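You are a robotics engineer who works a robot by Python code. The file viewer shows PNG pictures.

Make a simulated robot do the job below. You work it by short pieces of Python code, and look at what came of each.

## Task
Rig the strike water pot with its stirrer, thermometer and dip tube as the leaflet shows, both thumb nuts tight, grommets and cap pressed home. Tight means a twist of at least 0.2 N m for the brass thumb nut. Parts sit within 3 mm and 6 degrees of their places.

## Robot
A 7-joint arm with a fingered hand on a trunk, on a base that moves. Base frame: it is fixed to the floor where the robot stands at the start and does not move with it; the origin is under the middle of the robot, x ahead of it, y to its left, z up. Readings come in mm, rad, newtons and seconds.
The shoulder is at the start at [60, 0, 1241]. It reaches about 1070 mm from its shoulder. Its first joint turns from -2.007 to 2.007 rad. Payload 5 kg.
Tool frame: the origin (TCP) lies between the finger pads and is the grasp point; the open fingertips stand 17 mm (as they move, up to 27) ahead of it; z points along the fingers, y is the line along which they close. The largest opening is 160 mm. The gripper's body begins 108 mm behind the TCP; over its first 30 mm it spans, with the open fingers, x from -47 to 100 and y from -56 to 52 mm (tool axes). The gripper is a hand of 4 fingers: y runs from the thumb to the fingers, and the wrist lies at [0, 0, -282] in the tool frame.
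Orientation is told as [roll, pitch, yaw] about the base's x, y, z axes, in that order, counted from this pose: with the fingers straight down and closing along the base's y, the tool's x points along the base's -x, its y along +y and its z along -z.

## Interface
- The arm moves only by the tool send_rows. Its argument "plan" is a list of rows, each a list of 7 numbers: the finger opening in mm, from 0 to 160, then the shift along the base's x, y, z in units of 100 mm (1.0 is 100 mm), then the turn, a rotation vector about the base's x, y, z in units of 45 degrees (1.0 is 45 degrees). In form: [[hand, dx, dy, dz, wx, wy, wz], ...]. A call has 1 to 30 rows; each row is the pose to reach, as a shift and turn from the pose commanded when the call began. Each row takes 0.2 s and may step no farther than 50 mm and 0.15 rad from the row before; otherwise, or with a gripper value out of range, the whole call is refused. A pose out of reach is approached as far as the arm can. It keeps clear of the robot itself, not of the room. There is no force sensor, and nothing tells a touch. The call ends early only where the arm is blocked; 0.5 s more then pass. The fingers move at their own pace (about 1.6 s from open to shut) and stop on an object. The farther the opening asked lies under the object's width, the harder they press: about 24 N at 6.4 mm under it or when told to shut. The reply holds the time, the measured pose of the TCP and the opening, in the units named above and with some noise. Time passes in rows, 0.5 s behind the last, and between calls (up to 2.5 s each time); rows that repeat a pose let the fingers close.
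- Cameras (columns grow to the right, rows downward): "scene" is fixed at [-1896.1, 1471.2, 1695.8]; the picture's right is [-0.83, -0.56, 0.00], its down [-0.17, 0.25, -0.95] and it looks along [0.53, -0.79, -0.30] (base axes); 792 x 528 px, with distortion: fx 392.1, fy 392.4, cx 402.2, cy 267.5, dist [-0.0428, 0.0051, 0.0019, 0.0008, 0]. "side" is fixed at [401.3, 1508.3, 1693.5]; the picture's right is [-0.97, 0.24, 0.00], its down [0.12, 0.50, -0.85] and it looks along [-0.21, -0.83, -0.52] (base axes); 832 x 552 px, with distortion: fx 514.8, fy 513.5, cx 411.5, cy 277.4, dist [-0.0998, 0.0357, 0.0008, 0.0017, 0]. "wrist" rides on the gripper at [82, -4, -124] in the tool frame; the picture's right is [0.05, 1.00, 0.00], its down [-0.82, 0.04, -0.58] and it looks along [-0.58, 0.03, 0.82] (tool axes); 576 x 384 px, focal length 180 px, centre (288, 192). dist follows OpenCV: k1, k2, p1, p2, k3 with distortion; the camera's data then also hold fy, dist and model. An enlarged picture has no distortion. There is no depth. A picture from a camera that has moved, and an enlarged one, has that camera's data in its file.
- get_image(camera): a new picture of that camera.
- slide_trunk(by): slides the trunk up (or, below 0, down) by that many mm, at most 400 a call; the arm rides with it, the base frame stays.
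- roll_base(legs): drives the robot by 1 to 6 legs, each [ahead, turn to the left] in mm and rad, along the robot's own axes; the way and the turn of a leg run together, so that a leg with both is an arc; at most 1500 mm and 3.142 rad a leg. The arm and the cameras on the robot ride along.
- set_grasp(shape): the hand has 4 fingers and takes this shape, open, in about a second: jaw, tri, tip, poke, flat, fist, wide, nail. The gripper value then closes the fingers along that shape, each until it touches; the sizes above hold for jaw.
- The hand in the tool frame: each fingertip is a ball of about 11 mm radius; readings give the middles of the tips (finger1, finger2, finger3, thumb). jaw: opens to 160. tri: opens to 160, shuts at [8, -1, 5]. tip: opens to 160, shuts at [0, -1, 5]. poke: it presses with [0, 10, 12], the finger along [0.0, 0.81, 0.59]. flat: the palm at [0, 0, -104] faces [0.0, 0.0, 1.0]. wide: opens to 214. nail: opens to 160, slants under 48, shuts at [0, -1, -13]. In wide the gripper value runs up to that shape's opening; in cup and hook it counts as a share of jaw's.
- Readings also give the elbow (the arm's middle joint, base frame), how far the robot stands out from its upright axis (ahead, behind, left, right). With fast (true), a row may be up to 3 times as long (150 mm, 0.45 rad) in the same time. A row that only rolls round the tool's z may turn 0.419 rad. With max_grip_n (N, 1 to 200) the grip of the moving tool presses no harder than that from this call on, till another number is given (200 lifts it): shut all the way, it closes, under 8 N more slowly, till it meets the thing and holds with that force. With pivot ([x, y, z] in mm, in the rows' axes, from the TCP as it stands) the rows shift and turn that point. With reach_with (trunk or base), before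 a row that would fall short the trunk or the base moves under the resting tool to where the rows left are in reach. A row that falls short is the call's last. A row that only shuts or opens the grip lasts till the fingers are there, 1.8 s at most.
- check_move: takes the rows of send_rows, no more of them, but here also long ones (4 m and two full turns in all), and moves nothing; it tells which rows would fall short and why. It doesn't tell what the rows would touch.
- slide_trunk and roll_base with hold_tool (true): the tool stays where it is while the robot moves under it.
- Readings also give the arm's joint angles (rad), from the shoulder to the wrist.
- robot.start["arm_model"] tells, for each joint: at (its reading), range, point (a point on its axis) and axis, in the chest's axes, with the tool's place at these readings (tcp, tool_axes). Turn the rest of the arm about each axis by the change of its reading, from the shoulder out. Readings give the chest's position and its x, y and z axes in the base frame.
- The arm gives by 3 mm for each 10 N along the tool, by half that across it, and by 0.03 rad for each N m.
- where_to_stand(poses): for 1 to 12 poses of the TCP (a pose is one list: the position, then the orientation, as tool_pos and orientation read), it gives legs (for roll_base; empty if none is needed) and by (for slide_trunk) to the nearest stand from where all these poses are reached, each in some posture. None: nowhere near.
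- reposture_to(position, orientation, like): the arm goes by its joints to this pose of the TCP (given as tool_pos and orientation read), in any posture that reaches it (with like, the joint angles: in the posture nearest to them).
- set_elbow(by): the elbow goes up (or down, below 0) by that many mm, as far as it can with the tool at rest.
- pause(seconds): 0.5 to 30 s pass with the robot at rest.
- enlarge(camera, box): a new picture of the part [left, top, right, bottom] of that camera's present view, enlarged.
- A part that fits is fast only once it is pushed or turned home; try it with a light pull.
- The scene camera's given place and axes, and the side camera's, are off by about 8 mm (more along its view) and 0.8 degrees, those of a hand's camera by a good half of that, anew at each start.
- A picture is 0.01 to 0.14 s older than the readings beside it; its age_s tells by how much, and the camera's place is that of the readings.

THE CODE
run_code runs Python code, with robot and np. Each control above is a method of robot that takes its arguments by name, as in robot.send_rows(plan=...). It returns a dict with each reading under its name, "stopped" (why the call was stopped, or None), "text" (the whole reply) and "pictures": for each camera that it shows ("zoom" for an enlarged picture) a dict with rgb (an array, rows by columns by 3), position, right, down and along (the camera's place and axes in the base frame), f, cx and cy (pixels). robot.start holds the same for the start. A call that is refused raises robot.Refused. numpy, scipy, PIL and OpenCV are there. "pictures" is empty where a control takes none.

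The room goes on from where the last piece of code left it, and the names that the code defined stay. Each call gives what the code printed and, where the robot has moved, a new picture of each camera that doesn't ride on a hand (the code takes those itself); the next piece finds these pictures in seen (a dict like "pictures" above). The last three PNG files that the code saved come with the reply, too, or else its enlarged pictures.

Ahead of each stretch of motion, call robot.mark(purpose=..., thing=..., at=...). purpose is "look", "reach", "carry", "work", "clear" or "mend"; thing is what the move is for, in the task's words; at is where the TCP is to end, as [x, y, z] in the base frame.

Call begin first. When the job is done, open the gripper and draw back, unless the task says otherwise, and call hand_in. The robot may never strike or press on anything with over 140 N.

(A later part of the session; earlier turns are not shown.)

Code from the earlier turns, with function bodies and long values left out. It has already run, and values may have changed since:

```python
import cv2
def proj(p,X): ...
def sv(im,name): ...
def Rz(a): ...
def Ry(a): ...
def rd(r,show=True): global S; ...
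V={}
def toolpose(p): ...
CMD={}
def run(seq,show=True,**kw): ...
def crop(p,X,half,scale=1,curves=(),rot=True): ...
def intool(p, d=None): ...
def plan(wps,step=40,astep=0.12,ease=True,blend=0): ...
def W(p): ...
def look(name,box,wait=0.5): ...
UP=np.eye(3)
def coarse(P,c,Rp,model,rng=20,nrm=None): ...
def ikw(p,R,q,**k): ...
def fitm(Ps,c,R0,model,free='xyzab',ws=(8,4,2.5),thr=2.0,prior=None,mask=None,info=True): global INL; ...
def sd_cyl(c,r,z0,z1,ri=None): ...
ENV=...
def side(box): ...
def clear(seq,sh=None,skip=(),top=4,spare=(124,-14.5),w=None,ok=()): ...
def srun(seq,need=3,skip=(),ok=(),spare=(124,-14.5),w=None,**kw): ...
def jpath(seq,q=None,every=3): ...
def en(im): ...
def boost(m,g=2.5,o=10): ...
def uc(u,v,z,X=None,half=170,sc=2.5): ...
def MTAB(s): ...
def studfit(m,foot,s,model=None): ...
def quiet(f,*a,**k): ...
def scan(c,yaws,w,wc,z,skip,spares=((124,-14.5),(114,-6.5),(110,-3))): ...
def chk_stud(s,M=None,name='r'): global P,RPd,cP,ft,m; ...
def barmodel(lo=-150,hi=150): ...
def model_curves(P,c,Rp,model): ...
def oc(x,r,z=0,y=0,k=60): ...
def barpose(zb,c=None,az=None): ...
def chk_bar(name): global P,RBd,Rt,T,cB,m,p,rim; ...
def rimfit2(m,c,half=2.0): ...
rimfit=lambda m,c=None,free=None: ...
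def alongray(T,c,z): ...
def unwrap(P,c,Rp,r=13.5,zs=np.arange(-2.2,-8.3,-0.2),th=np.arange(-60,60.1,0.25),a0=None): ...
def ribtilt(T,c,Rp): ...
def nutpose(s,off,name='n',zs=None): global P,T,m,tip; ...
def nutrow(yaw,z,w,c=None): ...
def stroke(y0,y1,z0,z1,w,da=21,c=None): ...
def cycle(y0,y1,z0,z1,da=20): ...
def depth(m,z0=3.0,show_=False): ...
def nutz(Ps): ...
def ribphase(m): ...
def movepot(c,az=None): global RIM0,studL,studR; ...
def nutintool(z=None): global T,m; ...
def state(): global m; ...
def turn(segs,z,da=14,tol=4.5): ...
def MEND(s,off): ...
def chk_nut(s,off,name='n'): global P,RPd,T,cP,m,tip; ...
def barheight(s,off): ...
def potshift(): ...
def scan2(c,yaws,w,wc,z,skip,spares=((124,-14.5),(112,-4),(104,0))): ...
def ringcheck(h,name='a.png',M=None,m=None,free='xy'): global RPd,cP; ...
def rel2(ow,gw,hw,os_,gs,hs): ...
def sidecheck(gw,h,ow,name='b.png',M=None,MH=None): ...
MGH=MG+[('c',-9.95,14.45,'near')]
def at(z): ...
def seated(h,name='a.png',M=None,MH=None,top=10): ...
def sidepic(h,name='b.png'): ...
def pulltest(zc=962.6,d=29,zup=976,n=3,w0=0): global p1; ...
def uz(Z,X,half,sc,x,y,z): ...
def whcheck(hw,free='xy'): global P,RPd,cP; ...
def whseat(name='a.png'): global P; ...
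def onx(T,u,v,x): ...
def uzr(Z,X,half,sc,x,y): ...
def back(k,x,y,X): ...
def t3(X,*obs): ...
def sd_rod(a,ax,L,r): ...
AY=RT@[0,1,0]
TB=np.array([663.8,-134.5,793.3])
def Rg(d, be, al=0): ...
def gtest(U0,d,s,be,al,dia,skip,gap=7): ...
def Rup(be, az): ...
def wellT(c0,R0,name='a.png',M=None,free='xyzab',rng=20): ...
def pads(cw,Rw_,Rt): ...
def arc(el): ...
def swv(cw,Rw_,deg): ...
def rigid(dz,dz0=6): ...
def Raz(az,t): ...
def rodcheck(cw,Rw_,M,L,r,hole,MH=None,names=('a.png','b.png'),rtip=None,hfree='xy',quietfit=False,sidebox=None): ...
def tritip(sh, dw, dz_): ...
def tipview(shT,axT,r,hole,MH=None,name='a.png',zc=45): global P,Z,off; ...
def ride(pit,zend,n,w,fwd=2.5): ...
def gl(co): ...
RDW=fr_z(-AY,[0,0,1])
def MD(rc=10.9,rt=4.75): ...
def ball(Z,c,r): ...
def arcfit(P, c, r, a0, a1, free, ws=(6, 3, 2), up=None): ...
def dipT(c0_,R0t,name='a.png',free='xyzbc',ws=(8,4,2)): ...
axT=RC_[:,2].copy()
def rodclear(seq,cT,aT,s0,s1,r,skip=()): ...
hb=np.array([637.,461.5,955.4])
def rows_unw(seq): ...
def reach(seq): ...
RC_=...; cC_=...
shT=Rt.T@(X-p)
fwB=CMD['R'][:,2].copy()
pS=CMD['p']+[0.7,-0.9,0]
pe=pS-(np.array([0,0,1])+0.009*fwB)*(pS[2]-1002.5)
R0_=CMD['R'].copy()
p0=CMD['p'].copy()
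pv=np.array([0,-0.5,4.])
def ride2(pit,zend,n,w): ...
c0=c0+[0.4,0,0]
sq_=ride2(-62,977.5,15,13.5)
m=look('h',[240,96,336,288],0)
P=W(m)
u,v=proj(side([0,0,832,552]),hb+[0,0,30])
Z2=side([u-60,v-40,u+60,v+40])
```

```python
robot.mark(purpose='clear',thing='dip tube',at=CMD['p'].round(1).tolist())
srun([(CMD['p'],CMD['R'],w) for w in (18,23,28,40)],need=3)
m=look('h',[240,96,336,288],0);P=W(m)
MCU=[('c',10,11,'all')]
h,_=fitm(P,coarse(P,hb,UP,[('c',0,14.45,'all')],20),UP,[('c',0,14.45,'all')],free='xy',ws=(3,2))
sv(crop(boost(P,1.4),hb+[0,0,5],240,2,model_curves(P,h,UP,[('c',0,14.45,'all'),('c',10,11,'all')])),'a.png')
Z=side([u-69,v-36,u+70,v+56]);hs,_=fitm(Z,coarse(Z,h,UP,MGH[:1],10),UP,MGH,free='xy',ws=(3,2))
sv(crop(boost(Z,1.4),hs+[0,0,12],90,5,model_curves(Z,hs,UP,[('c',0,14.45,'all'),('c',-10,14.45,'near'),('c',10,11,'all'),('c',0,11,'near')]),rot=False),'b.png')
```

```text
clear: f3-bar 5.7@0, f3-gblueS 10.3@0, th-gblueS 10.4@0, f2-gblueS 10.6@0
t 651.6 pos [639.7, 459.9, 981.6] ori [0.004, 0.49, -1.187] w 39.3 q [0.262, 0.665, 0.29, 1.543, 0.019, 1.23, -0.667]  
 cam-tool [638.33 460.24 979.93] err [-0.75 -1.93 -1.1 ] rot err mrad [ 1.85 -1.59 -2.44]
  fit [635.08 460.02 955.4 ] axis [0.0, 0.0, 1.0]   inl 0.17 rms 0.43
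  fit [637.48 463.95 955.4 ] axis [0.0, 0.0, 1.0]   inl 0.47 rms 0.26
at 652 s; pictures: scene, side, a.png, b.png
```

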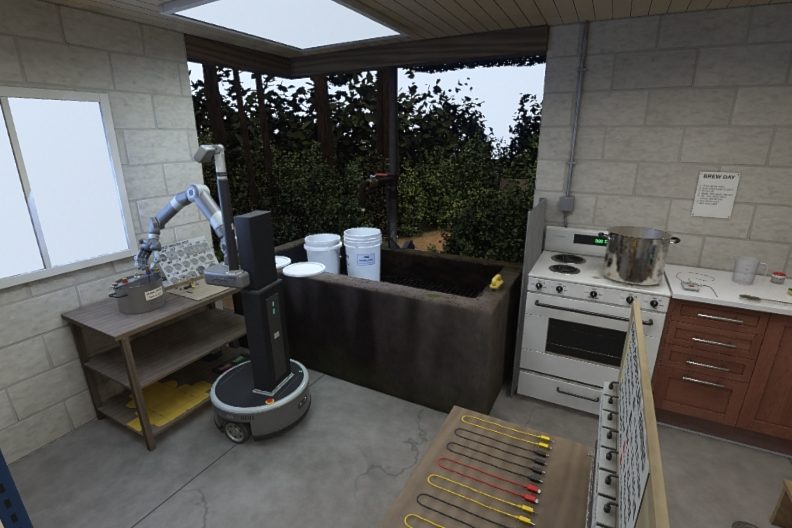

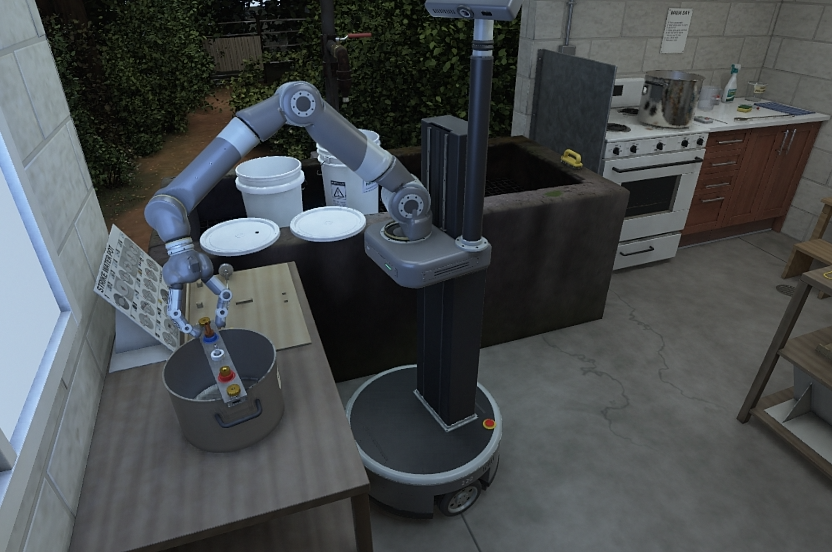

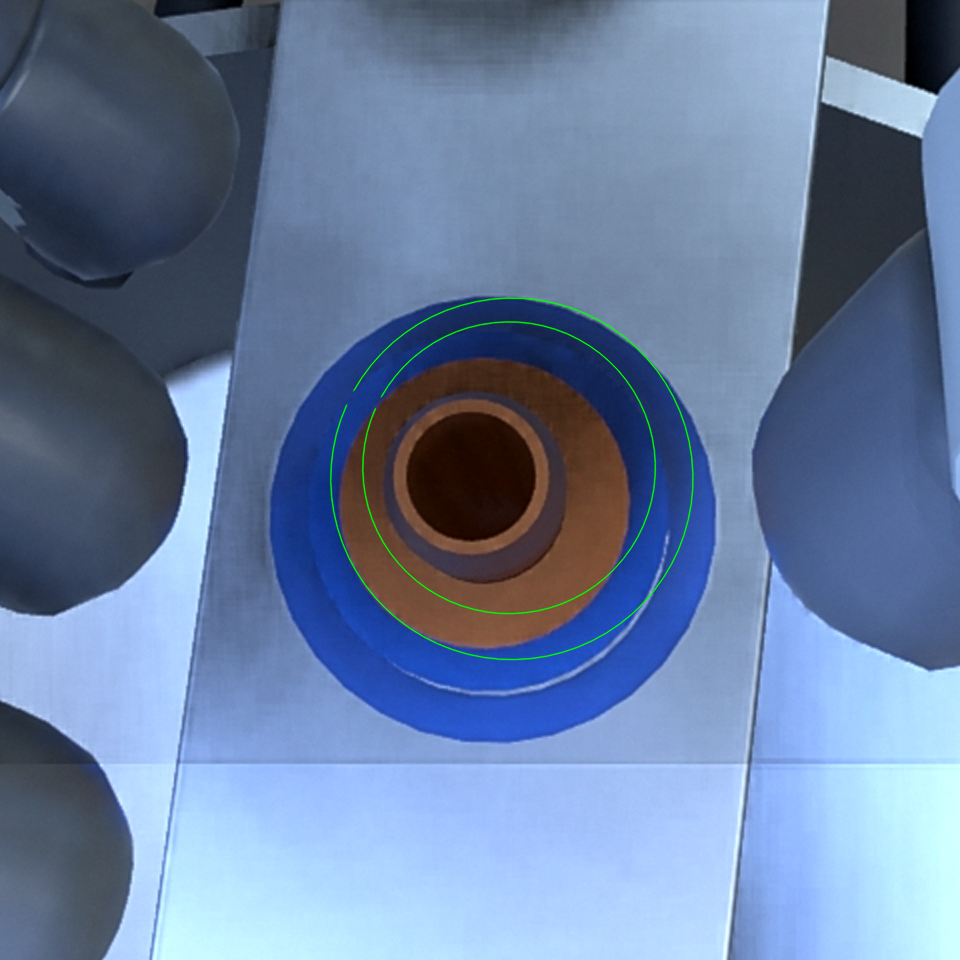

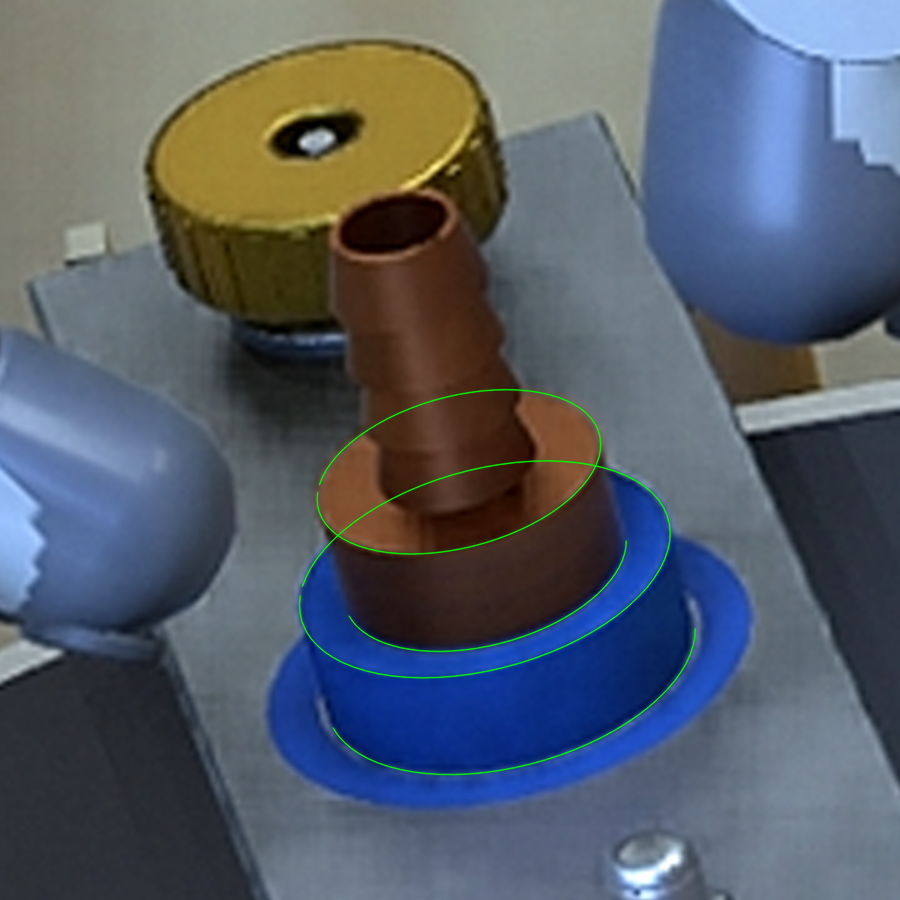

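```python
ENV['dipS']=sd_cyl([637,462],11,955,965.5);ENV['barbS']=sd_cyl([637,462],6,965,991)
Z=side([0,0,832,552])
Z1=side([105,235,215,345]);sv(cv2.resize(boost(Z1,1.3)['rgb'],None,fx=2,fy=2,interpolation=cv2.INTER_CUBIC),'a.png')
Z1=side([190,250,290,316]);sv(boost(Z1,1.5)['rgb'],'b.png')
for k in ['table','board']:
    f=ENV[k];print(k,[ (c.cell_contents.round(1).tolist() if hasattr(c.cell_contents,'round') else c.cell_contents) for c in (f.__closure__ or [])])
print([k for k in V.keys()][:200] if isinstance(V,dict) else len(V))
```

```text
table [[[1.0, -0.1, 0.0], [0.1, 1.0, 0.0], [0.0, 0.0, 1.0]], [652.0, 332.0, 747.6], [280.0, 800.0, 15.0]]
board [[[1.0, -0.1, 0.0], [0.1, 1.0, 0.0], [0.0, 0.0, 1.0]], [599.6, 75.4, 765.6], [172.0, 250.0, 3.0]]
['m0', 'm1', 'm2', 'm3', 'm4', 'm5', 'm6', 'm7', 'm8', 'm9', 'm10', 'm11', 'm12', 'm13', 'm14', 'm15', 'm15b', 'm16', 'm17', 'm17b', 'm18', 'm19', 'm20', 'm21', 'm22', 'm23', 'm24', 'm25', 'm26', 'm27', 'm28', 'm29', 'm30', 'm31', 'm32', 'm33', 'm34', 'm35', 'm36', 'm37', 'g', 'p1', 'p2', 'g1', 'g2', 'p3', 'p4', 'p5', 'p6', 'p7', 'p8', 'h', 's1', 's2', 's3', 's4', 'n1', 'n2', 'n3', 'n4', 'n5', 'n6', 'r1', 'r2', 'r3', 'r4', 'r5', 'r6', 'r7', 'r8', 'r9', 'r10', 'r11', 'r', 'r12', 'b1', 'b2', 'b3', 'b4', 'b5', 'b6', 'b7', 'w1', 'w2', 'w3', 'w4', 'w5', 'w6', 'w7', 'w7wide', 'w8', 'w9', 'w10', 'w11', 'n7', 'n7wide', 'n8', 'n', 'n9', 'n10', 'n11', 'n12', 'n12b', 'n13', 'q1', 'q2', 'q3', 'q4', 'q5', 'q6', 'q7', 't1', 't2', 'dA', 'dB', 'dC', 'd']
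at 652 s; pictures: a.png, b.png
```

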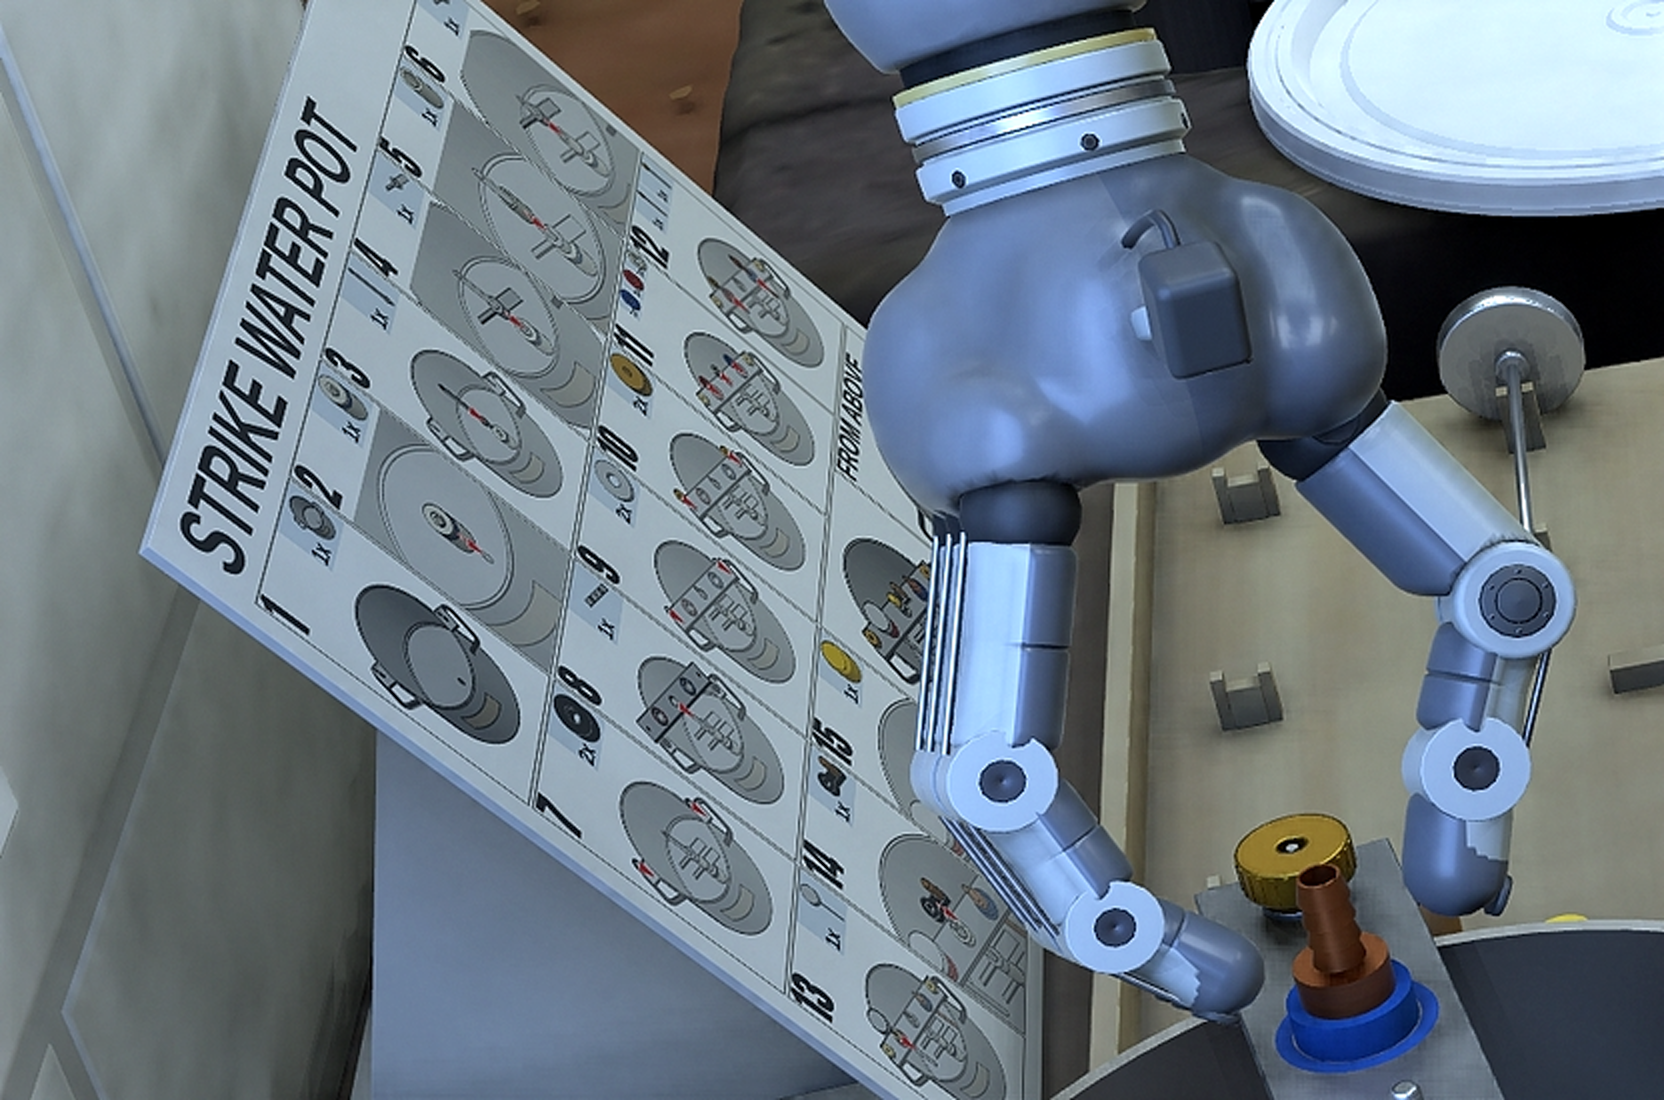

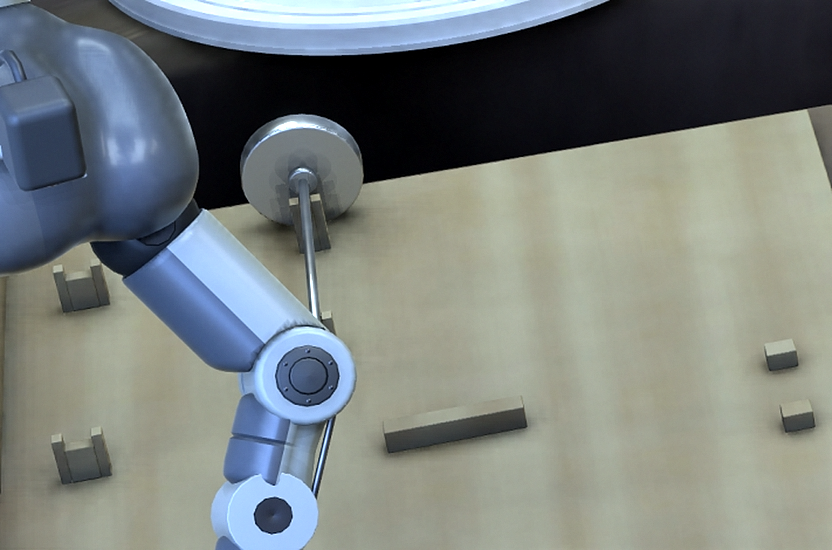

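```python
CDL=TB-AY*11.5;hwl=np.array([592.3,612.,967.4])
for be in (20,25,30,35):
    R=Rg(AY,be,0);p=CDL+[0,0,2]-R@np.array([0,-0.5,5.]);print('be',be,end='');clear([(p,R,60.),(p,R,44.)],skip=('dial',),top=3)
    for az_ in (85,100,122,135,145):
        R2=Rup(be,az_);p2=hwl+[0,0,11.5]-R2@np.array([0,-0.5,5.]);print('     az',az_,end='');clear([(p2,R2,44.),(p2,R2,70.)],top=3)
```

```text
be 20  clear: f1-board 5.2@0, f1-table 10.5@0, f2-board 14.8@0
     az 85  clear: f3-bar -4.0@0, body-barbS 3.0@0, f3-shaft 9.0@0
     az 100  clear: body-barbS -6.2@0, f3-bar -0.6@0, box-barbS 2.5@0
     az 122  clear: body-barbS -6.2@0, f3-bar 1.7@0, f3-gredS 10.4@0
     az 135  clear: f3-bar 1.0@0, f3-gredS 9.5@0, th-shaft 13.3@0
     az 145  clear: f3-bar -0.5@0, th-shaft 4.9@0, f3-gredS 8.8@0
be 25  clear: f1-board 2.6@0, f1-table 8.1@0, f2-board 14.8@0
     az 85  clear: f3-bar -3.8@0, f3-shaft 9.3@0, body-barbS 9.9@0
     az 100  clear: f3-bar -0.3@0, box-barbS 2.5@0, body-barbS 6.4@0
     az 122  clear: f3-bar 2.7@0, body-barbS 4.1@0, f3-gredS 11.3@0
     az 135  clear: f3-bar 2.5@0, f3-gredS 10.5@0, th-well 13.8@0
     az 145  clear: f3-bar 1.2@0, th-shaft 8.4@0, f3-gredS 9.8@0
be 30  clear: f1-board 0.1@0, f1-table 5.8@0, f2-board 14.8@0
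     az 85  clear: f3-bar -3.1@0, f3-shaft 11.1@0, th-well 12.7@0
     az 100  clear: f3-bar 0.2@0, box-barbS 8.0@0, th-well 13.0@0
     az 122  clear: f3-bar 3.8@0, f3-gredS 12.4@0, th-well 13.5@0
     az 135  clear: f3-bar 4.0@0, f3-gredS 11.6@0, f2-well 13.8@0
     az 145  clear: f3-bar 3.1@0, f3-gredS 10.9@0, th-shaft 11.8@0
be 35  clear: f1-board -2.3@0, f1-table 3.7@0, f2-board 14.9@0
     az 85  clear: f3-bar -2.1@0, th-well 12.8@0, f3-shaft 14.1@0
     az 100  clear: f3-bar 0.9@0, th-well 13.0@0, f2-well 14.5@0
     az 122  clear: f3-bar 5.0@0, th-well 13.5@0, f3-gredS 13.5@0
     az 135  clear: f3-bar 5.6@0, f3-gredS 12.7@0, f2-well 13.7@0
     az 145  clear: f3-bar 5.0@0, f3-gredS 12.1@0, f2-well 13.5@0
at 652 s; pictures: none, as the robot has not moved
```

```python
RTH=Rg(AY,31,10);padT=np.array([0,-0.5,5.]);gT=CDL+[0,0,1.5]-RTH@padT;up_=Rg(AY,0,10)[:,2]*-1
clear([(gT,RTH,62.),(gT,RTH,44.)],skip=('dial',),top=4)
wp=[(CMD['p']+[2,-6,48],None,60.),([650,380,1045],Raz(85,20),62.),([665,200,1010],Raz(30,5),62.),([665,0,930],Rz(45)@Rg(AY,15,3),62.),(gT+up_*75+[0,-5,0],RTH,62.),(gT+up_*42,RTH,62.)]
s2=plan(wp,step=[25,45,45,45,45,25],astep=0.14,blend=25);print(len(s2));c_=clear(s2,top=4);jp=jpath(s2)
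if c_>4 and reach(s2+[(gT,RTH,62.)]):
    robot.mark(purpose='reach',thing='thermometer',at=gT.round(1).tolist())
    run(s2)
    m=look('tA',[240,96,336,384],0);P=W(m);mA=m
    MTH=[('c',17,25,'all'),('c',6,25,'near'),('s',6,17,25),('s',-140,-20,1.75)]
    sv(crop(boost(P,1.2),CDL+AY*30,480,1,model_curves(P,TB,RDW,MTH)),'a.png')
```

```text
clear: f1-board 5.0@1, th-board 7.6@0, f1-table 10.9@1, th-table 13.6@0
31
  clear: f1-dial 21.0@30, th-barbS 22.6@0, f2-dial 24.0@30, f3-bar 24.0@0
[[ 0.26  0.65  0.29  1.53  0.01  1.26 -0.67]
 [ 0.27  0.53  0.23  1.58  0.01  1.26 -0.52]
 [ 0.23  0.41  0.1   1.71  0.03  1.12 -0.16]
 [ 0.19  0.4  -0.05  1.74 -0.03  1.07  0.2 ]
 [ 0.15  0.44 -0.2   1.72 -0.11  1.07  0.56]
 [ 0.17  0.56 -0.31  1.62 -0.12  1.2   0.79]
 [ 0.24  0.71 -0.4   1.47 -0.1   1.38  0.98]
 [ 0.34  0.89 -0.47  1.27 -0.09  1.59  1.15]
 [ 0.55  1.13 -0.5   0.91 -0.1   1.94  1.26]
 [ 0.99  1.4   0.51  0.41 -1.    2.23  1.67]
 [ 1.05  1.47  0.67  0.41 -1.08  2.16  1.81]]
would fall short: row 14, 15, 16 (row 14: the arm is stretched; short by 18.0 mm and 0.087 rad; no clear posture reaches the last pose from here; it does with the base 200.0 mm ahead and 0.0 to the left; it does with the tool turned by [0.0, -0.454, -0.262] ra
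at 652 s; pictures: scene, side
```

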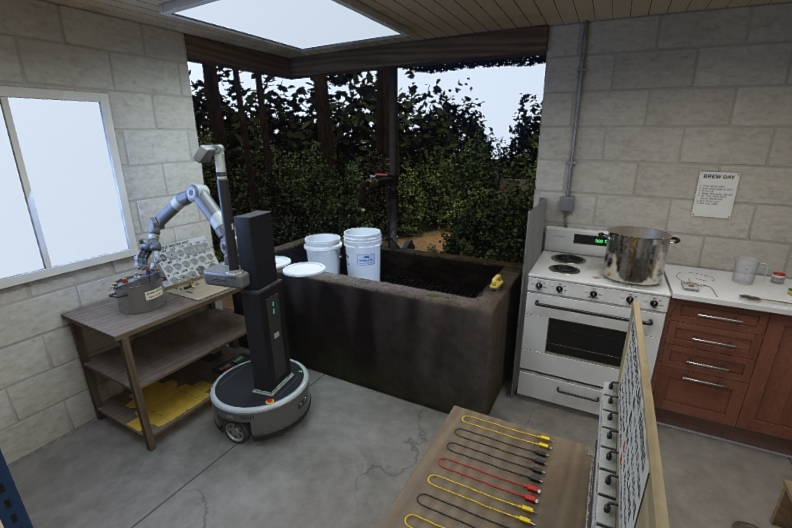

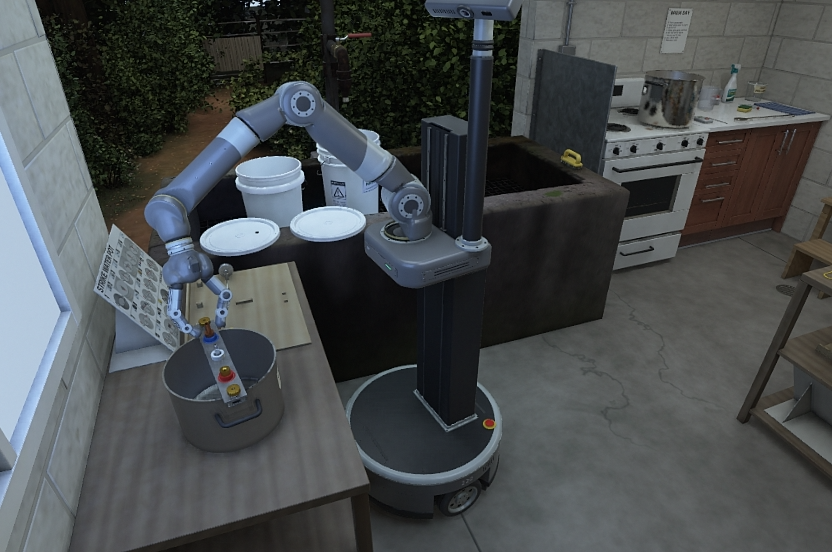

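```python
q_=np.array([0.34,0.89,-0.47,1.27,-0.09,1.59,1.15])
for be in (20,24,27,30):
    for al in (-5,0,5):
        R=Rg(AY,be,al);p=CDL+[0,0,2.5]-R@padT;q,e=ikw(p,R,q_,lim=False);q2,e2=ikw(p+[0,0,42],R,q_,lim=False)
        print(be,al,q.round(2),np.round(e,2),q2[3].round(2),end='');clear([(p,R,62.),(p,R,44.)],skip=('dial',),top=1)
```

```text
20 -5 [ 0.72  1.23 -0.5   1.    0.36  1.55  1.53] 0 1.03  clear: f1-board 2.2@0
20 0 [ 0.71  1.29 -0.54  0.89  0.27  1.67  1.58] 0 0.91  clear: f1-board 5.7@0
20 5 [ 0.72  1.35 -0.56  0.74  0.18  1.81  1.61] 0 0.77  clear: f1-board 8.5@1
24 -5 [ 0.77  1.28 -0.49  0.9   0.32  1.67  1.49] 0 0.93  clear: f1-board 0.1@0
24 0 [ 0.76  1.34 -0.52  0.78  0.23  1.79  1.54] 0 0.81  clear: f1-board 3.6@0
24 5 [ 0.78  1.42 -0.54  0.6   0.13  1.95  1.57] 0 0.64  clear: f1-board 6.4@1
27 -5 [ 0.8   1.32 -0.48  0.82  0.29  1.77  1.47] 0 0.85  clear: f1-board -1.4@0
27 0 [ 0.8   1.39 -0.51  0.67  0.2   1.89  1.51] 0 0.71  clear: f1-board 2.1@0
27 5 [ 0.83  1.49 -0.53  0.45  0.08  2.08  1.55] 0 0.52  clear: f1-board 4.9@1
30 -5 [ 0.84  1.37 -0.46  0.72  0.26  1.87  1.44] 0 0.76  clear: f1-board -2.9@0
30 0 [ 0.85  1.45 -0.49  0.54  0.16  2.01  1.49] 0 0.6  clear: f1-board 0.6@1
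30 5 [ 0.91  1.58 -0.38  0.26 -0.09  2.21  1.54] 0.01 0.27  clear: f1-board 3.5@1
at 652 s; pictures: none, as the robot has not moved
```

```python
RTH=Rg(AY,25,2);gT=CDL+[0,0,2.]-RTH@padT;up_=Rg(AY,0,2)[:,2]*-1
wp=[(CMD['p']+[2,-6,48],None,60.),([650,380,1045],Raz(85,20),62.),([660,200,1010],Raz(30,5),62.),([660,0,930],Rz(45)@Rg(AY,10,0),62.),(gT+up_*70+[0,5,0],RTH,62.),(gT+up_*38,RTH,62.)]
s2=plan(wp,step=[25,45,45,45,45,25],astep=0.14,blend=25);print(len(s2));c_=clear(s2,top=4)
if c_>4 and reach(s2+[(gT,RTH,62.)]):
    robot.mark(purpose='reach',thing='thermometer',at=gT.round(1).tolist())
    run(s2)
    m=look('tA',[240,96,336,384],0);P=W(m);mA=m
    MTH=[('c',17,25,'all'),('c',6,25,'near'),('s',6,17,25),('s',-140,-20,1.75)]
    sv(crop(boost(P,1.2),CDL+AY*30,480,1,model_curves(P,TB,RDW,MTH)),'a.png')
```

```text
31
  clear: f2-dial 21.4@30, f1-dial 21.6@30, th-dial 22.3@30, th-barbS 22.6@0
every row is in reach
fingertips at the last pose, as now bent (base frame): [[636.0, -176.0, 782.0], [634.0, -149.0, 796.0], [632.0, -122.0, 807.0], [697.0, -144.0, 795.0]]
t 658.7 pos [665.5, -147.1, 838.6] ori [0.037, -0.442, 1.656] w 61.7 q [0.771, 1.314, -0.517, 0.724, 0.141, 1.92, 1.531]  
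 cam-tool [ 666.05 -145.93  837.02] err [-0.11  2.02 -0.8 ] rot err mrad [ 4.4  -1.84  0.23]
at 659 s; pictures: scene, side, a.png
```

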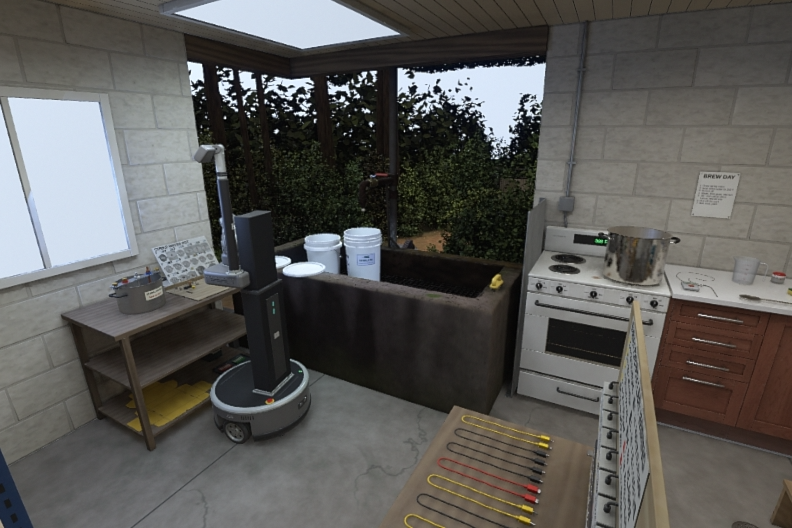

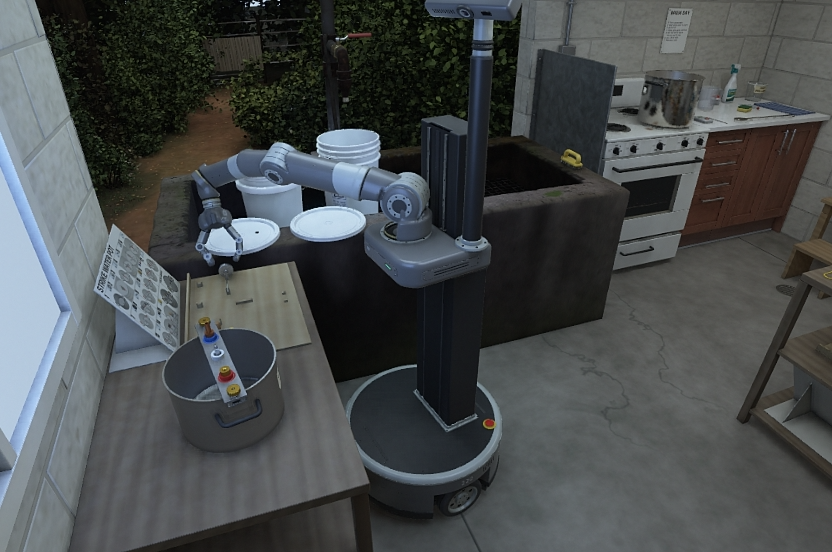

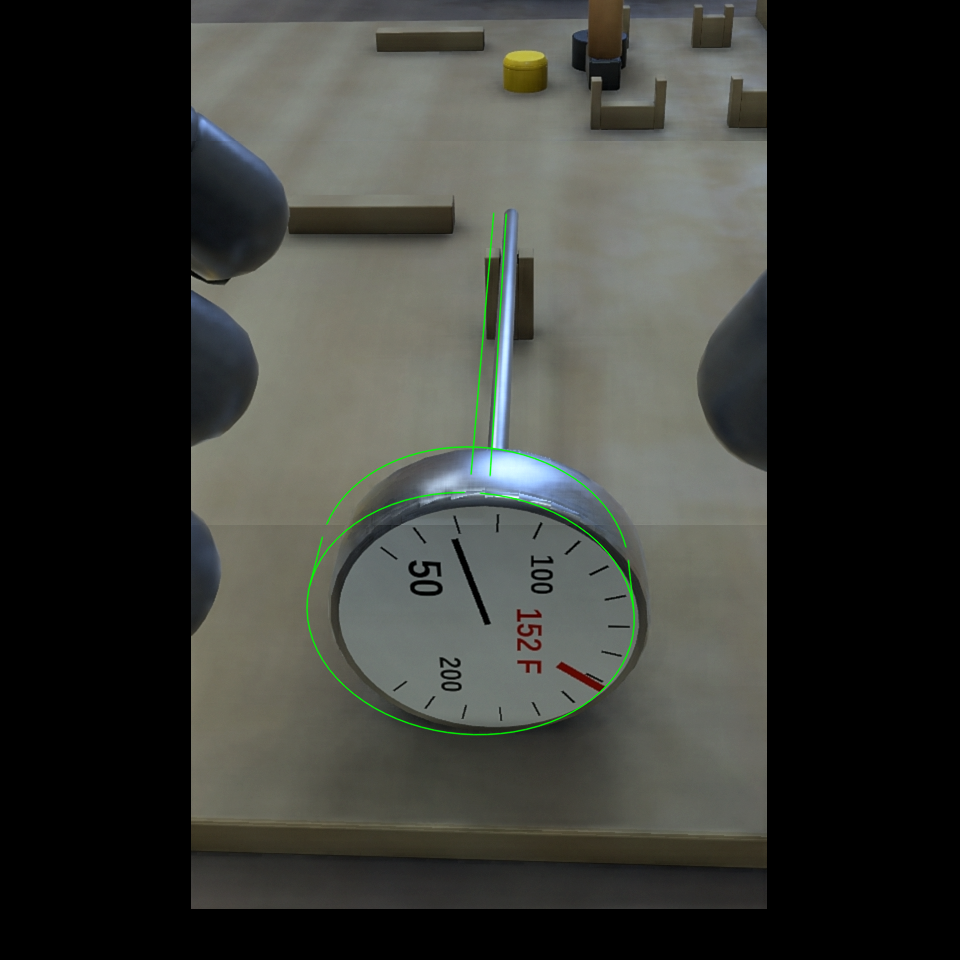

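```python
def MT(rf=23.0,ro=24.5): return [('c',17,rf,'all'),('s',-140,-30,1.75)]
for rf in (22.5,23,23.5):
    c_,R_=fitm(P,TB+[2.8,0.3,0],RDW,MT(rf),free='xyzc',ws=(10,6,3,2),prior=[3,3,3,.5,.5,.5])
c_,R_=fitm(P,TB+[2.8,0.3,0],RDW,MT(23),free='xyzc',ws=(10,6,3,2),prior=[3,3,3,.5,.5,.5])
sv(crop(boost(P,1.8),c_-AY*12,220,3,model_curves(P,c_,R_,MT(23)+[('c',17,24.,'all'),('c',16,25.,'all'),('c',6,25,'near')])),'a.png')
u,v=proj(side([0,0,832,552]),CDL);Z=side([u-69,v-56,u+70,v+36])
sv(crop(boost(Z,1.8),CDL+[0,10,10],110,5,model_curves(Z,c_,R_,[('c',6,25,'all'),('c',17,25,'near'),('c',0,6,'all'),('s',-142,0,1.75)]),rot=False),'b.png')
```

```text
fit [ 666.88 -136.07  794.88] axis [0.1, -0.995, 0.0] xaxis [0.0, 0.0, 1.0] inl 0.54 rms 0.33
  fit [ 666.44 -133.42  792.23] axis [0.101, -0.995, 0.0] xaxis [0.0, 0.0, 1.0] inl 0.49 rms 0.33
  fit [ 666.01 -130.78  789.59] axis [0.101, -0.995, 0.0] xaxis [0.0, 0.0, 1.0] inl 0.55 rms 0.35
  fit [ 666.44 -133.42  792.23] axis [0.101, -0.995, 0.0] xaxis [0.0, 0.0, 1.0] inl 0.49 rms 0.33
at 659 s; pictures: a.png, b.png
```

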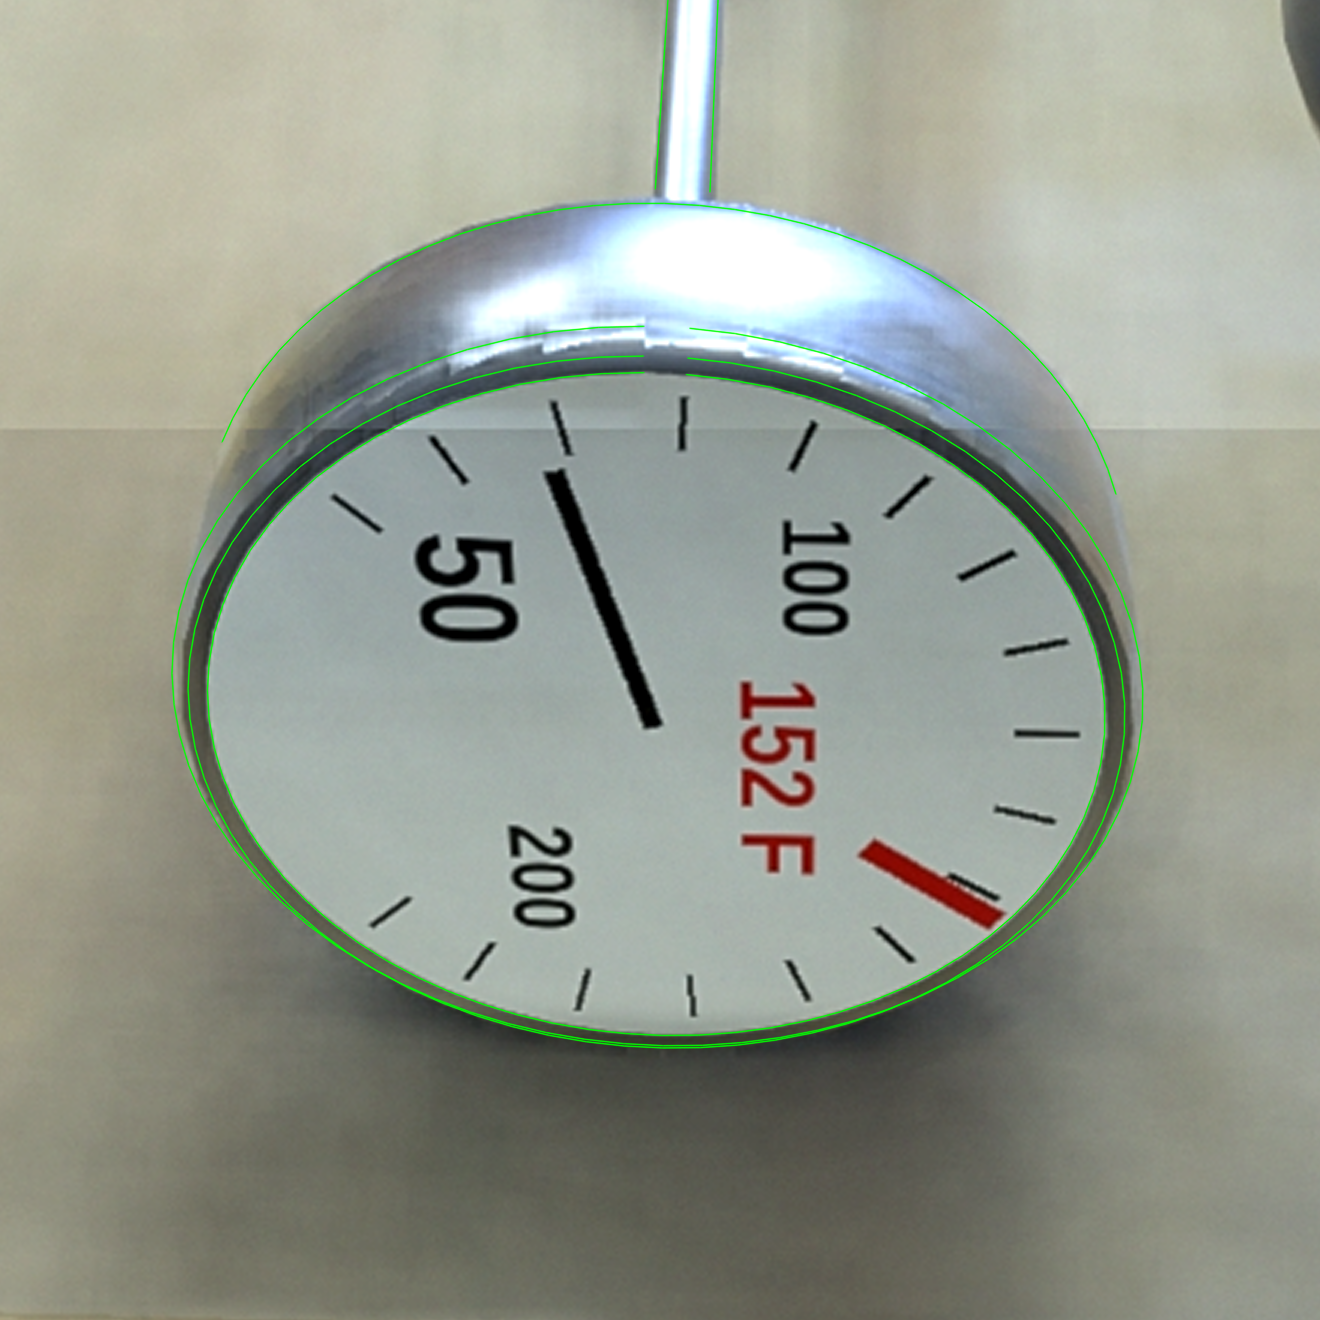

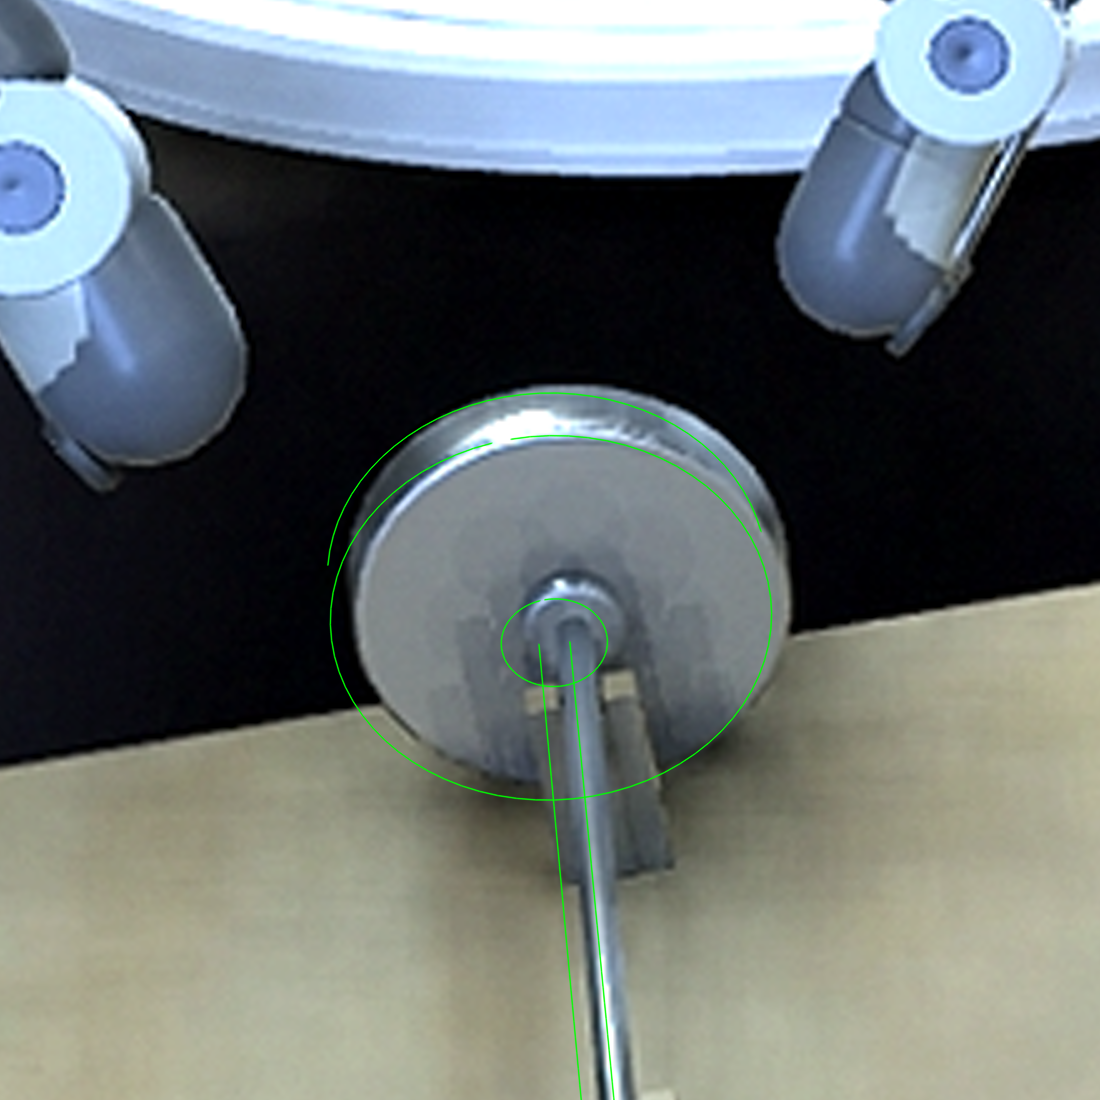

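```python
MTF=MT(22.8)
c_,R_=fitm(P,c_,RDW,MTF,free='xyzc',ws=(10,6,3,2),prior=[3,3,3,.5,.5,.5])
p,Rt=toolpose(mA);tgt=c_+R_[:,2]*11.8+[0,0,2.]-Rt@padT;d=tgt-p;print(d)
pe=CMD['p']+d
srun(plan([(pe+up_*22,None,62.),(pe,None,62.)],step=12),need=2.5,skip=('dial',))
def thermT(c0_,R0t,name='a.png',free='xyzbc',ws=(10,6,3,2),M=None):
    M=M or MTF
    m=look('t',[240,128,336,320],0);T=intool(m)
    c_,R_=fitm(T,c0_,R0t,M,free=free,ws=ws,prior=[3,3,3,2,2,2])
    cur=model_curves(T,c_,R_,M+[('c',16,24.7,'near'),('c',6.5,24.7,'near'),('c',-142,1.75,'all')])
    sv(np.hstack([crop(boost(T,1.5),c_+R_[:,2]*5,280,1.5,cur),crop(boost(T,1.5),c_-135*R_[:,2],70,6,cur)]),name);return m,c_,R_
RTt=Rt.T@R_;cT_=Rt.T@(c_-tgt)
m,cT_,RTt=thermT(cT_,RTt,free='xyz')
ft=np.array(S['fingertips']);print(ft);print('pad axial',((ft-cT_)@RTt[:,2]).round(1),'radial',((ft-cT_)@RTt[:,0]).round(1),((ft-cT_)@RTt[:,1]).round(1))
```

```text
fit [ 666.61 -134.48  793.28] axis [0.101, -0.995, 0.0] xaxis [0.0, 0.0, 1.0] inl 0.51 rms 0.33
[  1.62  -2.45 -37.2 ]
  clear: f1-board 5.6@4, f1-table 10.4@4, th-board 14.9@4, f2-board 17.0@4
t 660.0 pos [668.2, -150.0, 799.8] ori [0.037, -0.442, 1.656] w 61.7 q [0.794, 1.4, -0.506, 0.641, 0.164, 1.897, 1.555]  
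 cam-tool [ 667.05 -149.93  799.43] err [-0.72  0.47 -1.2 ] rot err mrad [ 3.05 -2.84 -0.01]
  fit [-11.26  -0.36  13.71] axis [0.905, 0.001, -0.426]   inl 0.30 rms 0.43
[[ 29.7  41.    8.1]
 [ -0.2  40.2   5.6]
 [-30.2  41.7   7. ]
 [  0.7 -44.1   3.9]]
pad axial [ 39.5  13.5 -14.2  15. ] radial [-11.    3.9  15.5   2.3] [ 41.7  40.4  41.6 -43.8]
at 660 s; pictures: scene, side, a.png
```

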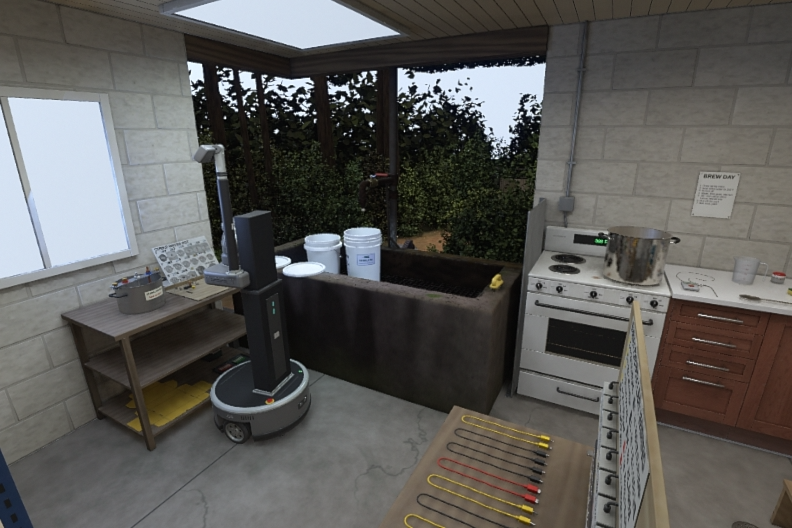

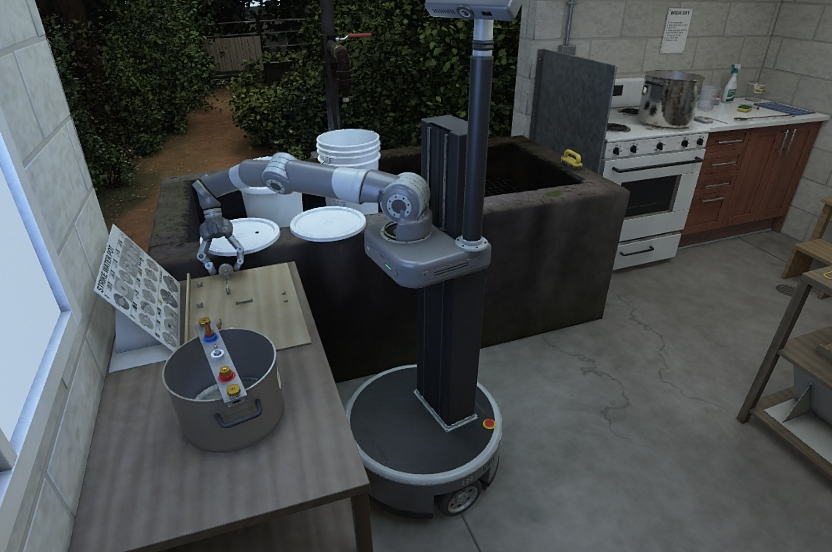

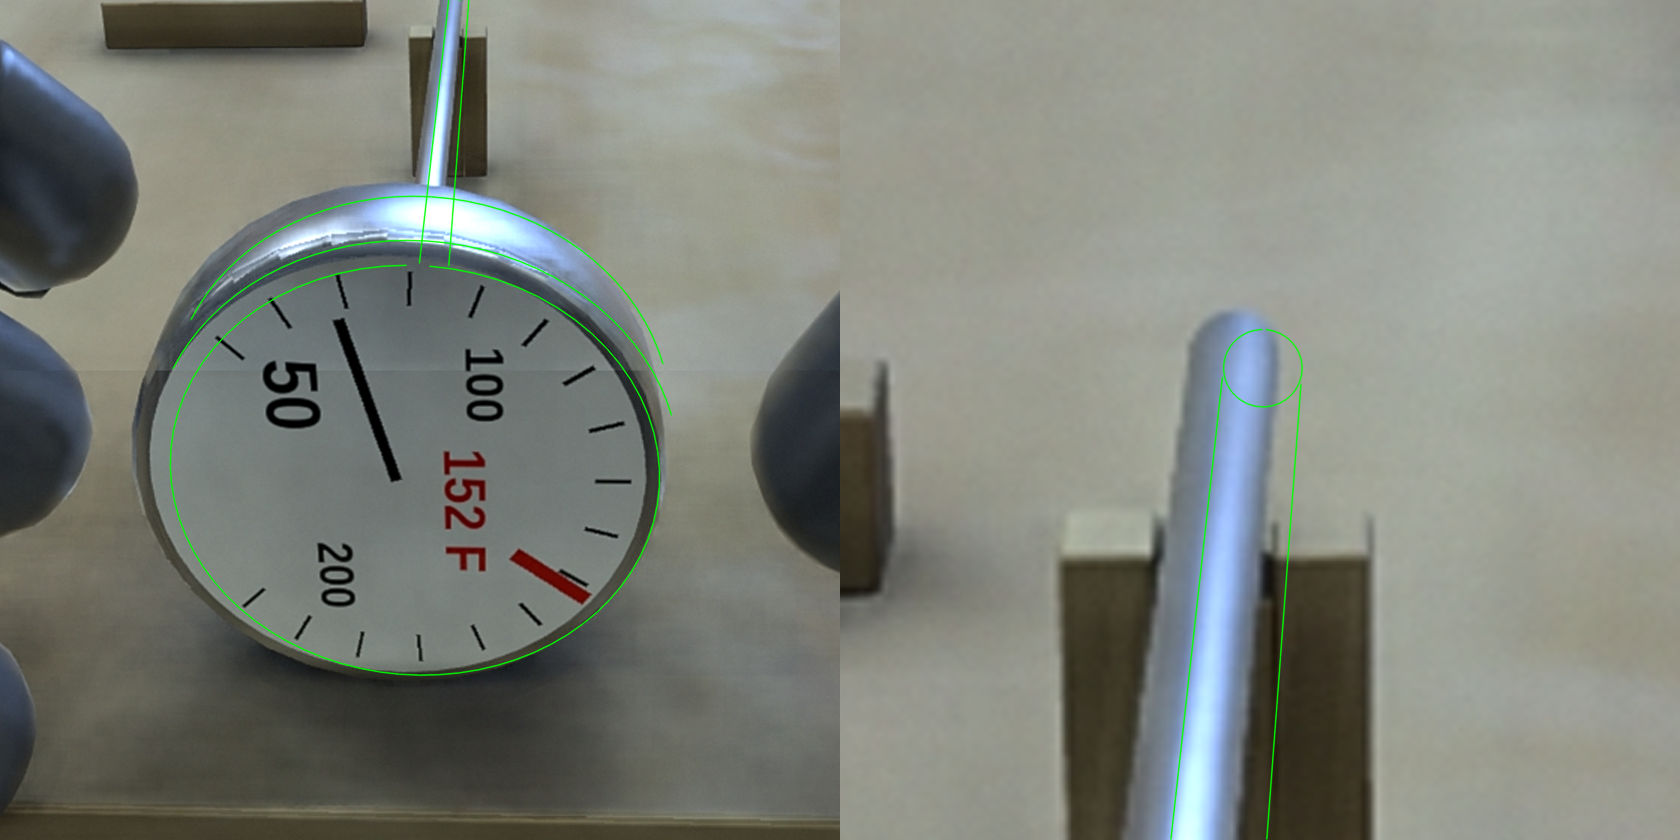

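```python
m,cT_,RTt=thermT(cT_+[-0.3,1.6,-1.3],RTt,free='xyzc',ws=(5,3,2))
print('pad axial',((ft-cT_)@RTt[:,2]).round(1),'radial',((ft-cT_)@RTt[:,0]).round(1),((ft-cT_)@RTt[:,1]).round(1))
p,Rt=toolpose(m);Z=side([u-69,v-56,u+70,v+36]);cW=p+Rt@cT_;RW=Rt@RTt
MS_=[('c',6.3,24.5,'all'),('c',16,24.7,'near')]
c2,_=fitm(Z,cW+[-2.4,0,1],RW,MS_,free='xz',ws=(5,3,2));of_=c2-cW;print(of_)
cur=model_curves(Z,c2,RW,MS_)
for i,r_,a0,a1 in((2,10.2,110,220),(3,12.2,-20,80)):
    c_=p+of_+Rt@ft[i];x_,C=arcfit(Z,c_,r_,a0,a1,'xz',ws=(8,4,2));print(i,x_[:3]-c_);cur.append(C)
sv(crop(boost(Z,1.6),CDL+[0,10,10],120,4,cur,rot=False),'b.png')
```

```text
fit [-10.63   1.16  11.79] axis [0.905, 0.0, -0.426] xaxis [-0.426, 0.033, -0.904] inl 0.55 rms 0.29
pad axial [ 38.1  12.1 -15.6  13.6] radial [-12.5   2.4  14.    0.8] [ 40.3  39.   40.1 -45.3]
  fit [ 664.08 -135.51  792.59] axis [0.101, -0.995, 0.001]   inl 0.69 rms 0.34
[-0.15  0.   -0.73]
  ball [ 623.5  -123.96  809.01   10.2 ] inl 48 /50
2 [0.92 0.   2.48]
  ball [ 710.77 -144.46  793.38   12.2 ] inl 20 /50
3 [ 0.23  0.   -0.09]
at 660 s; pictures: a.png, b.png
```

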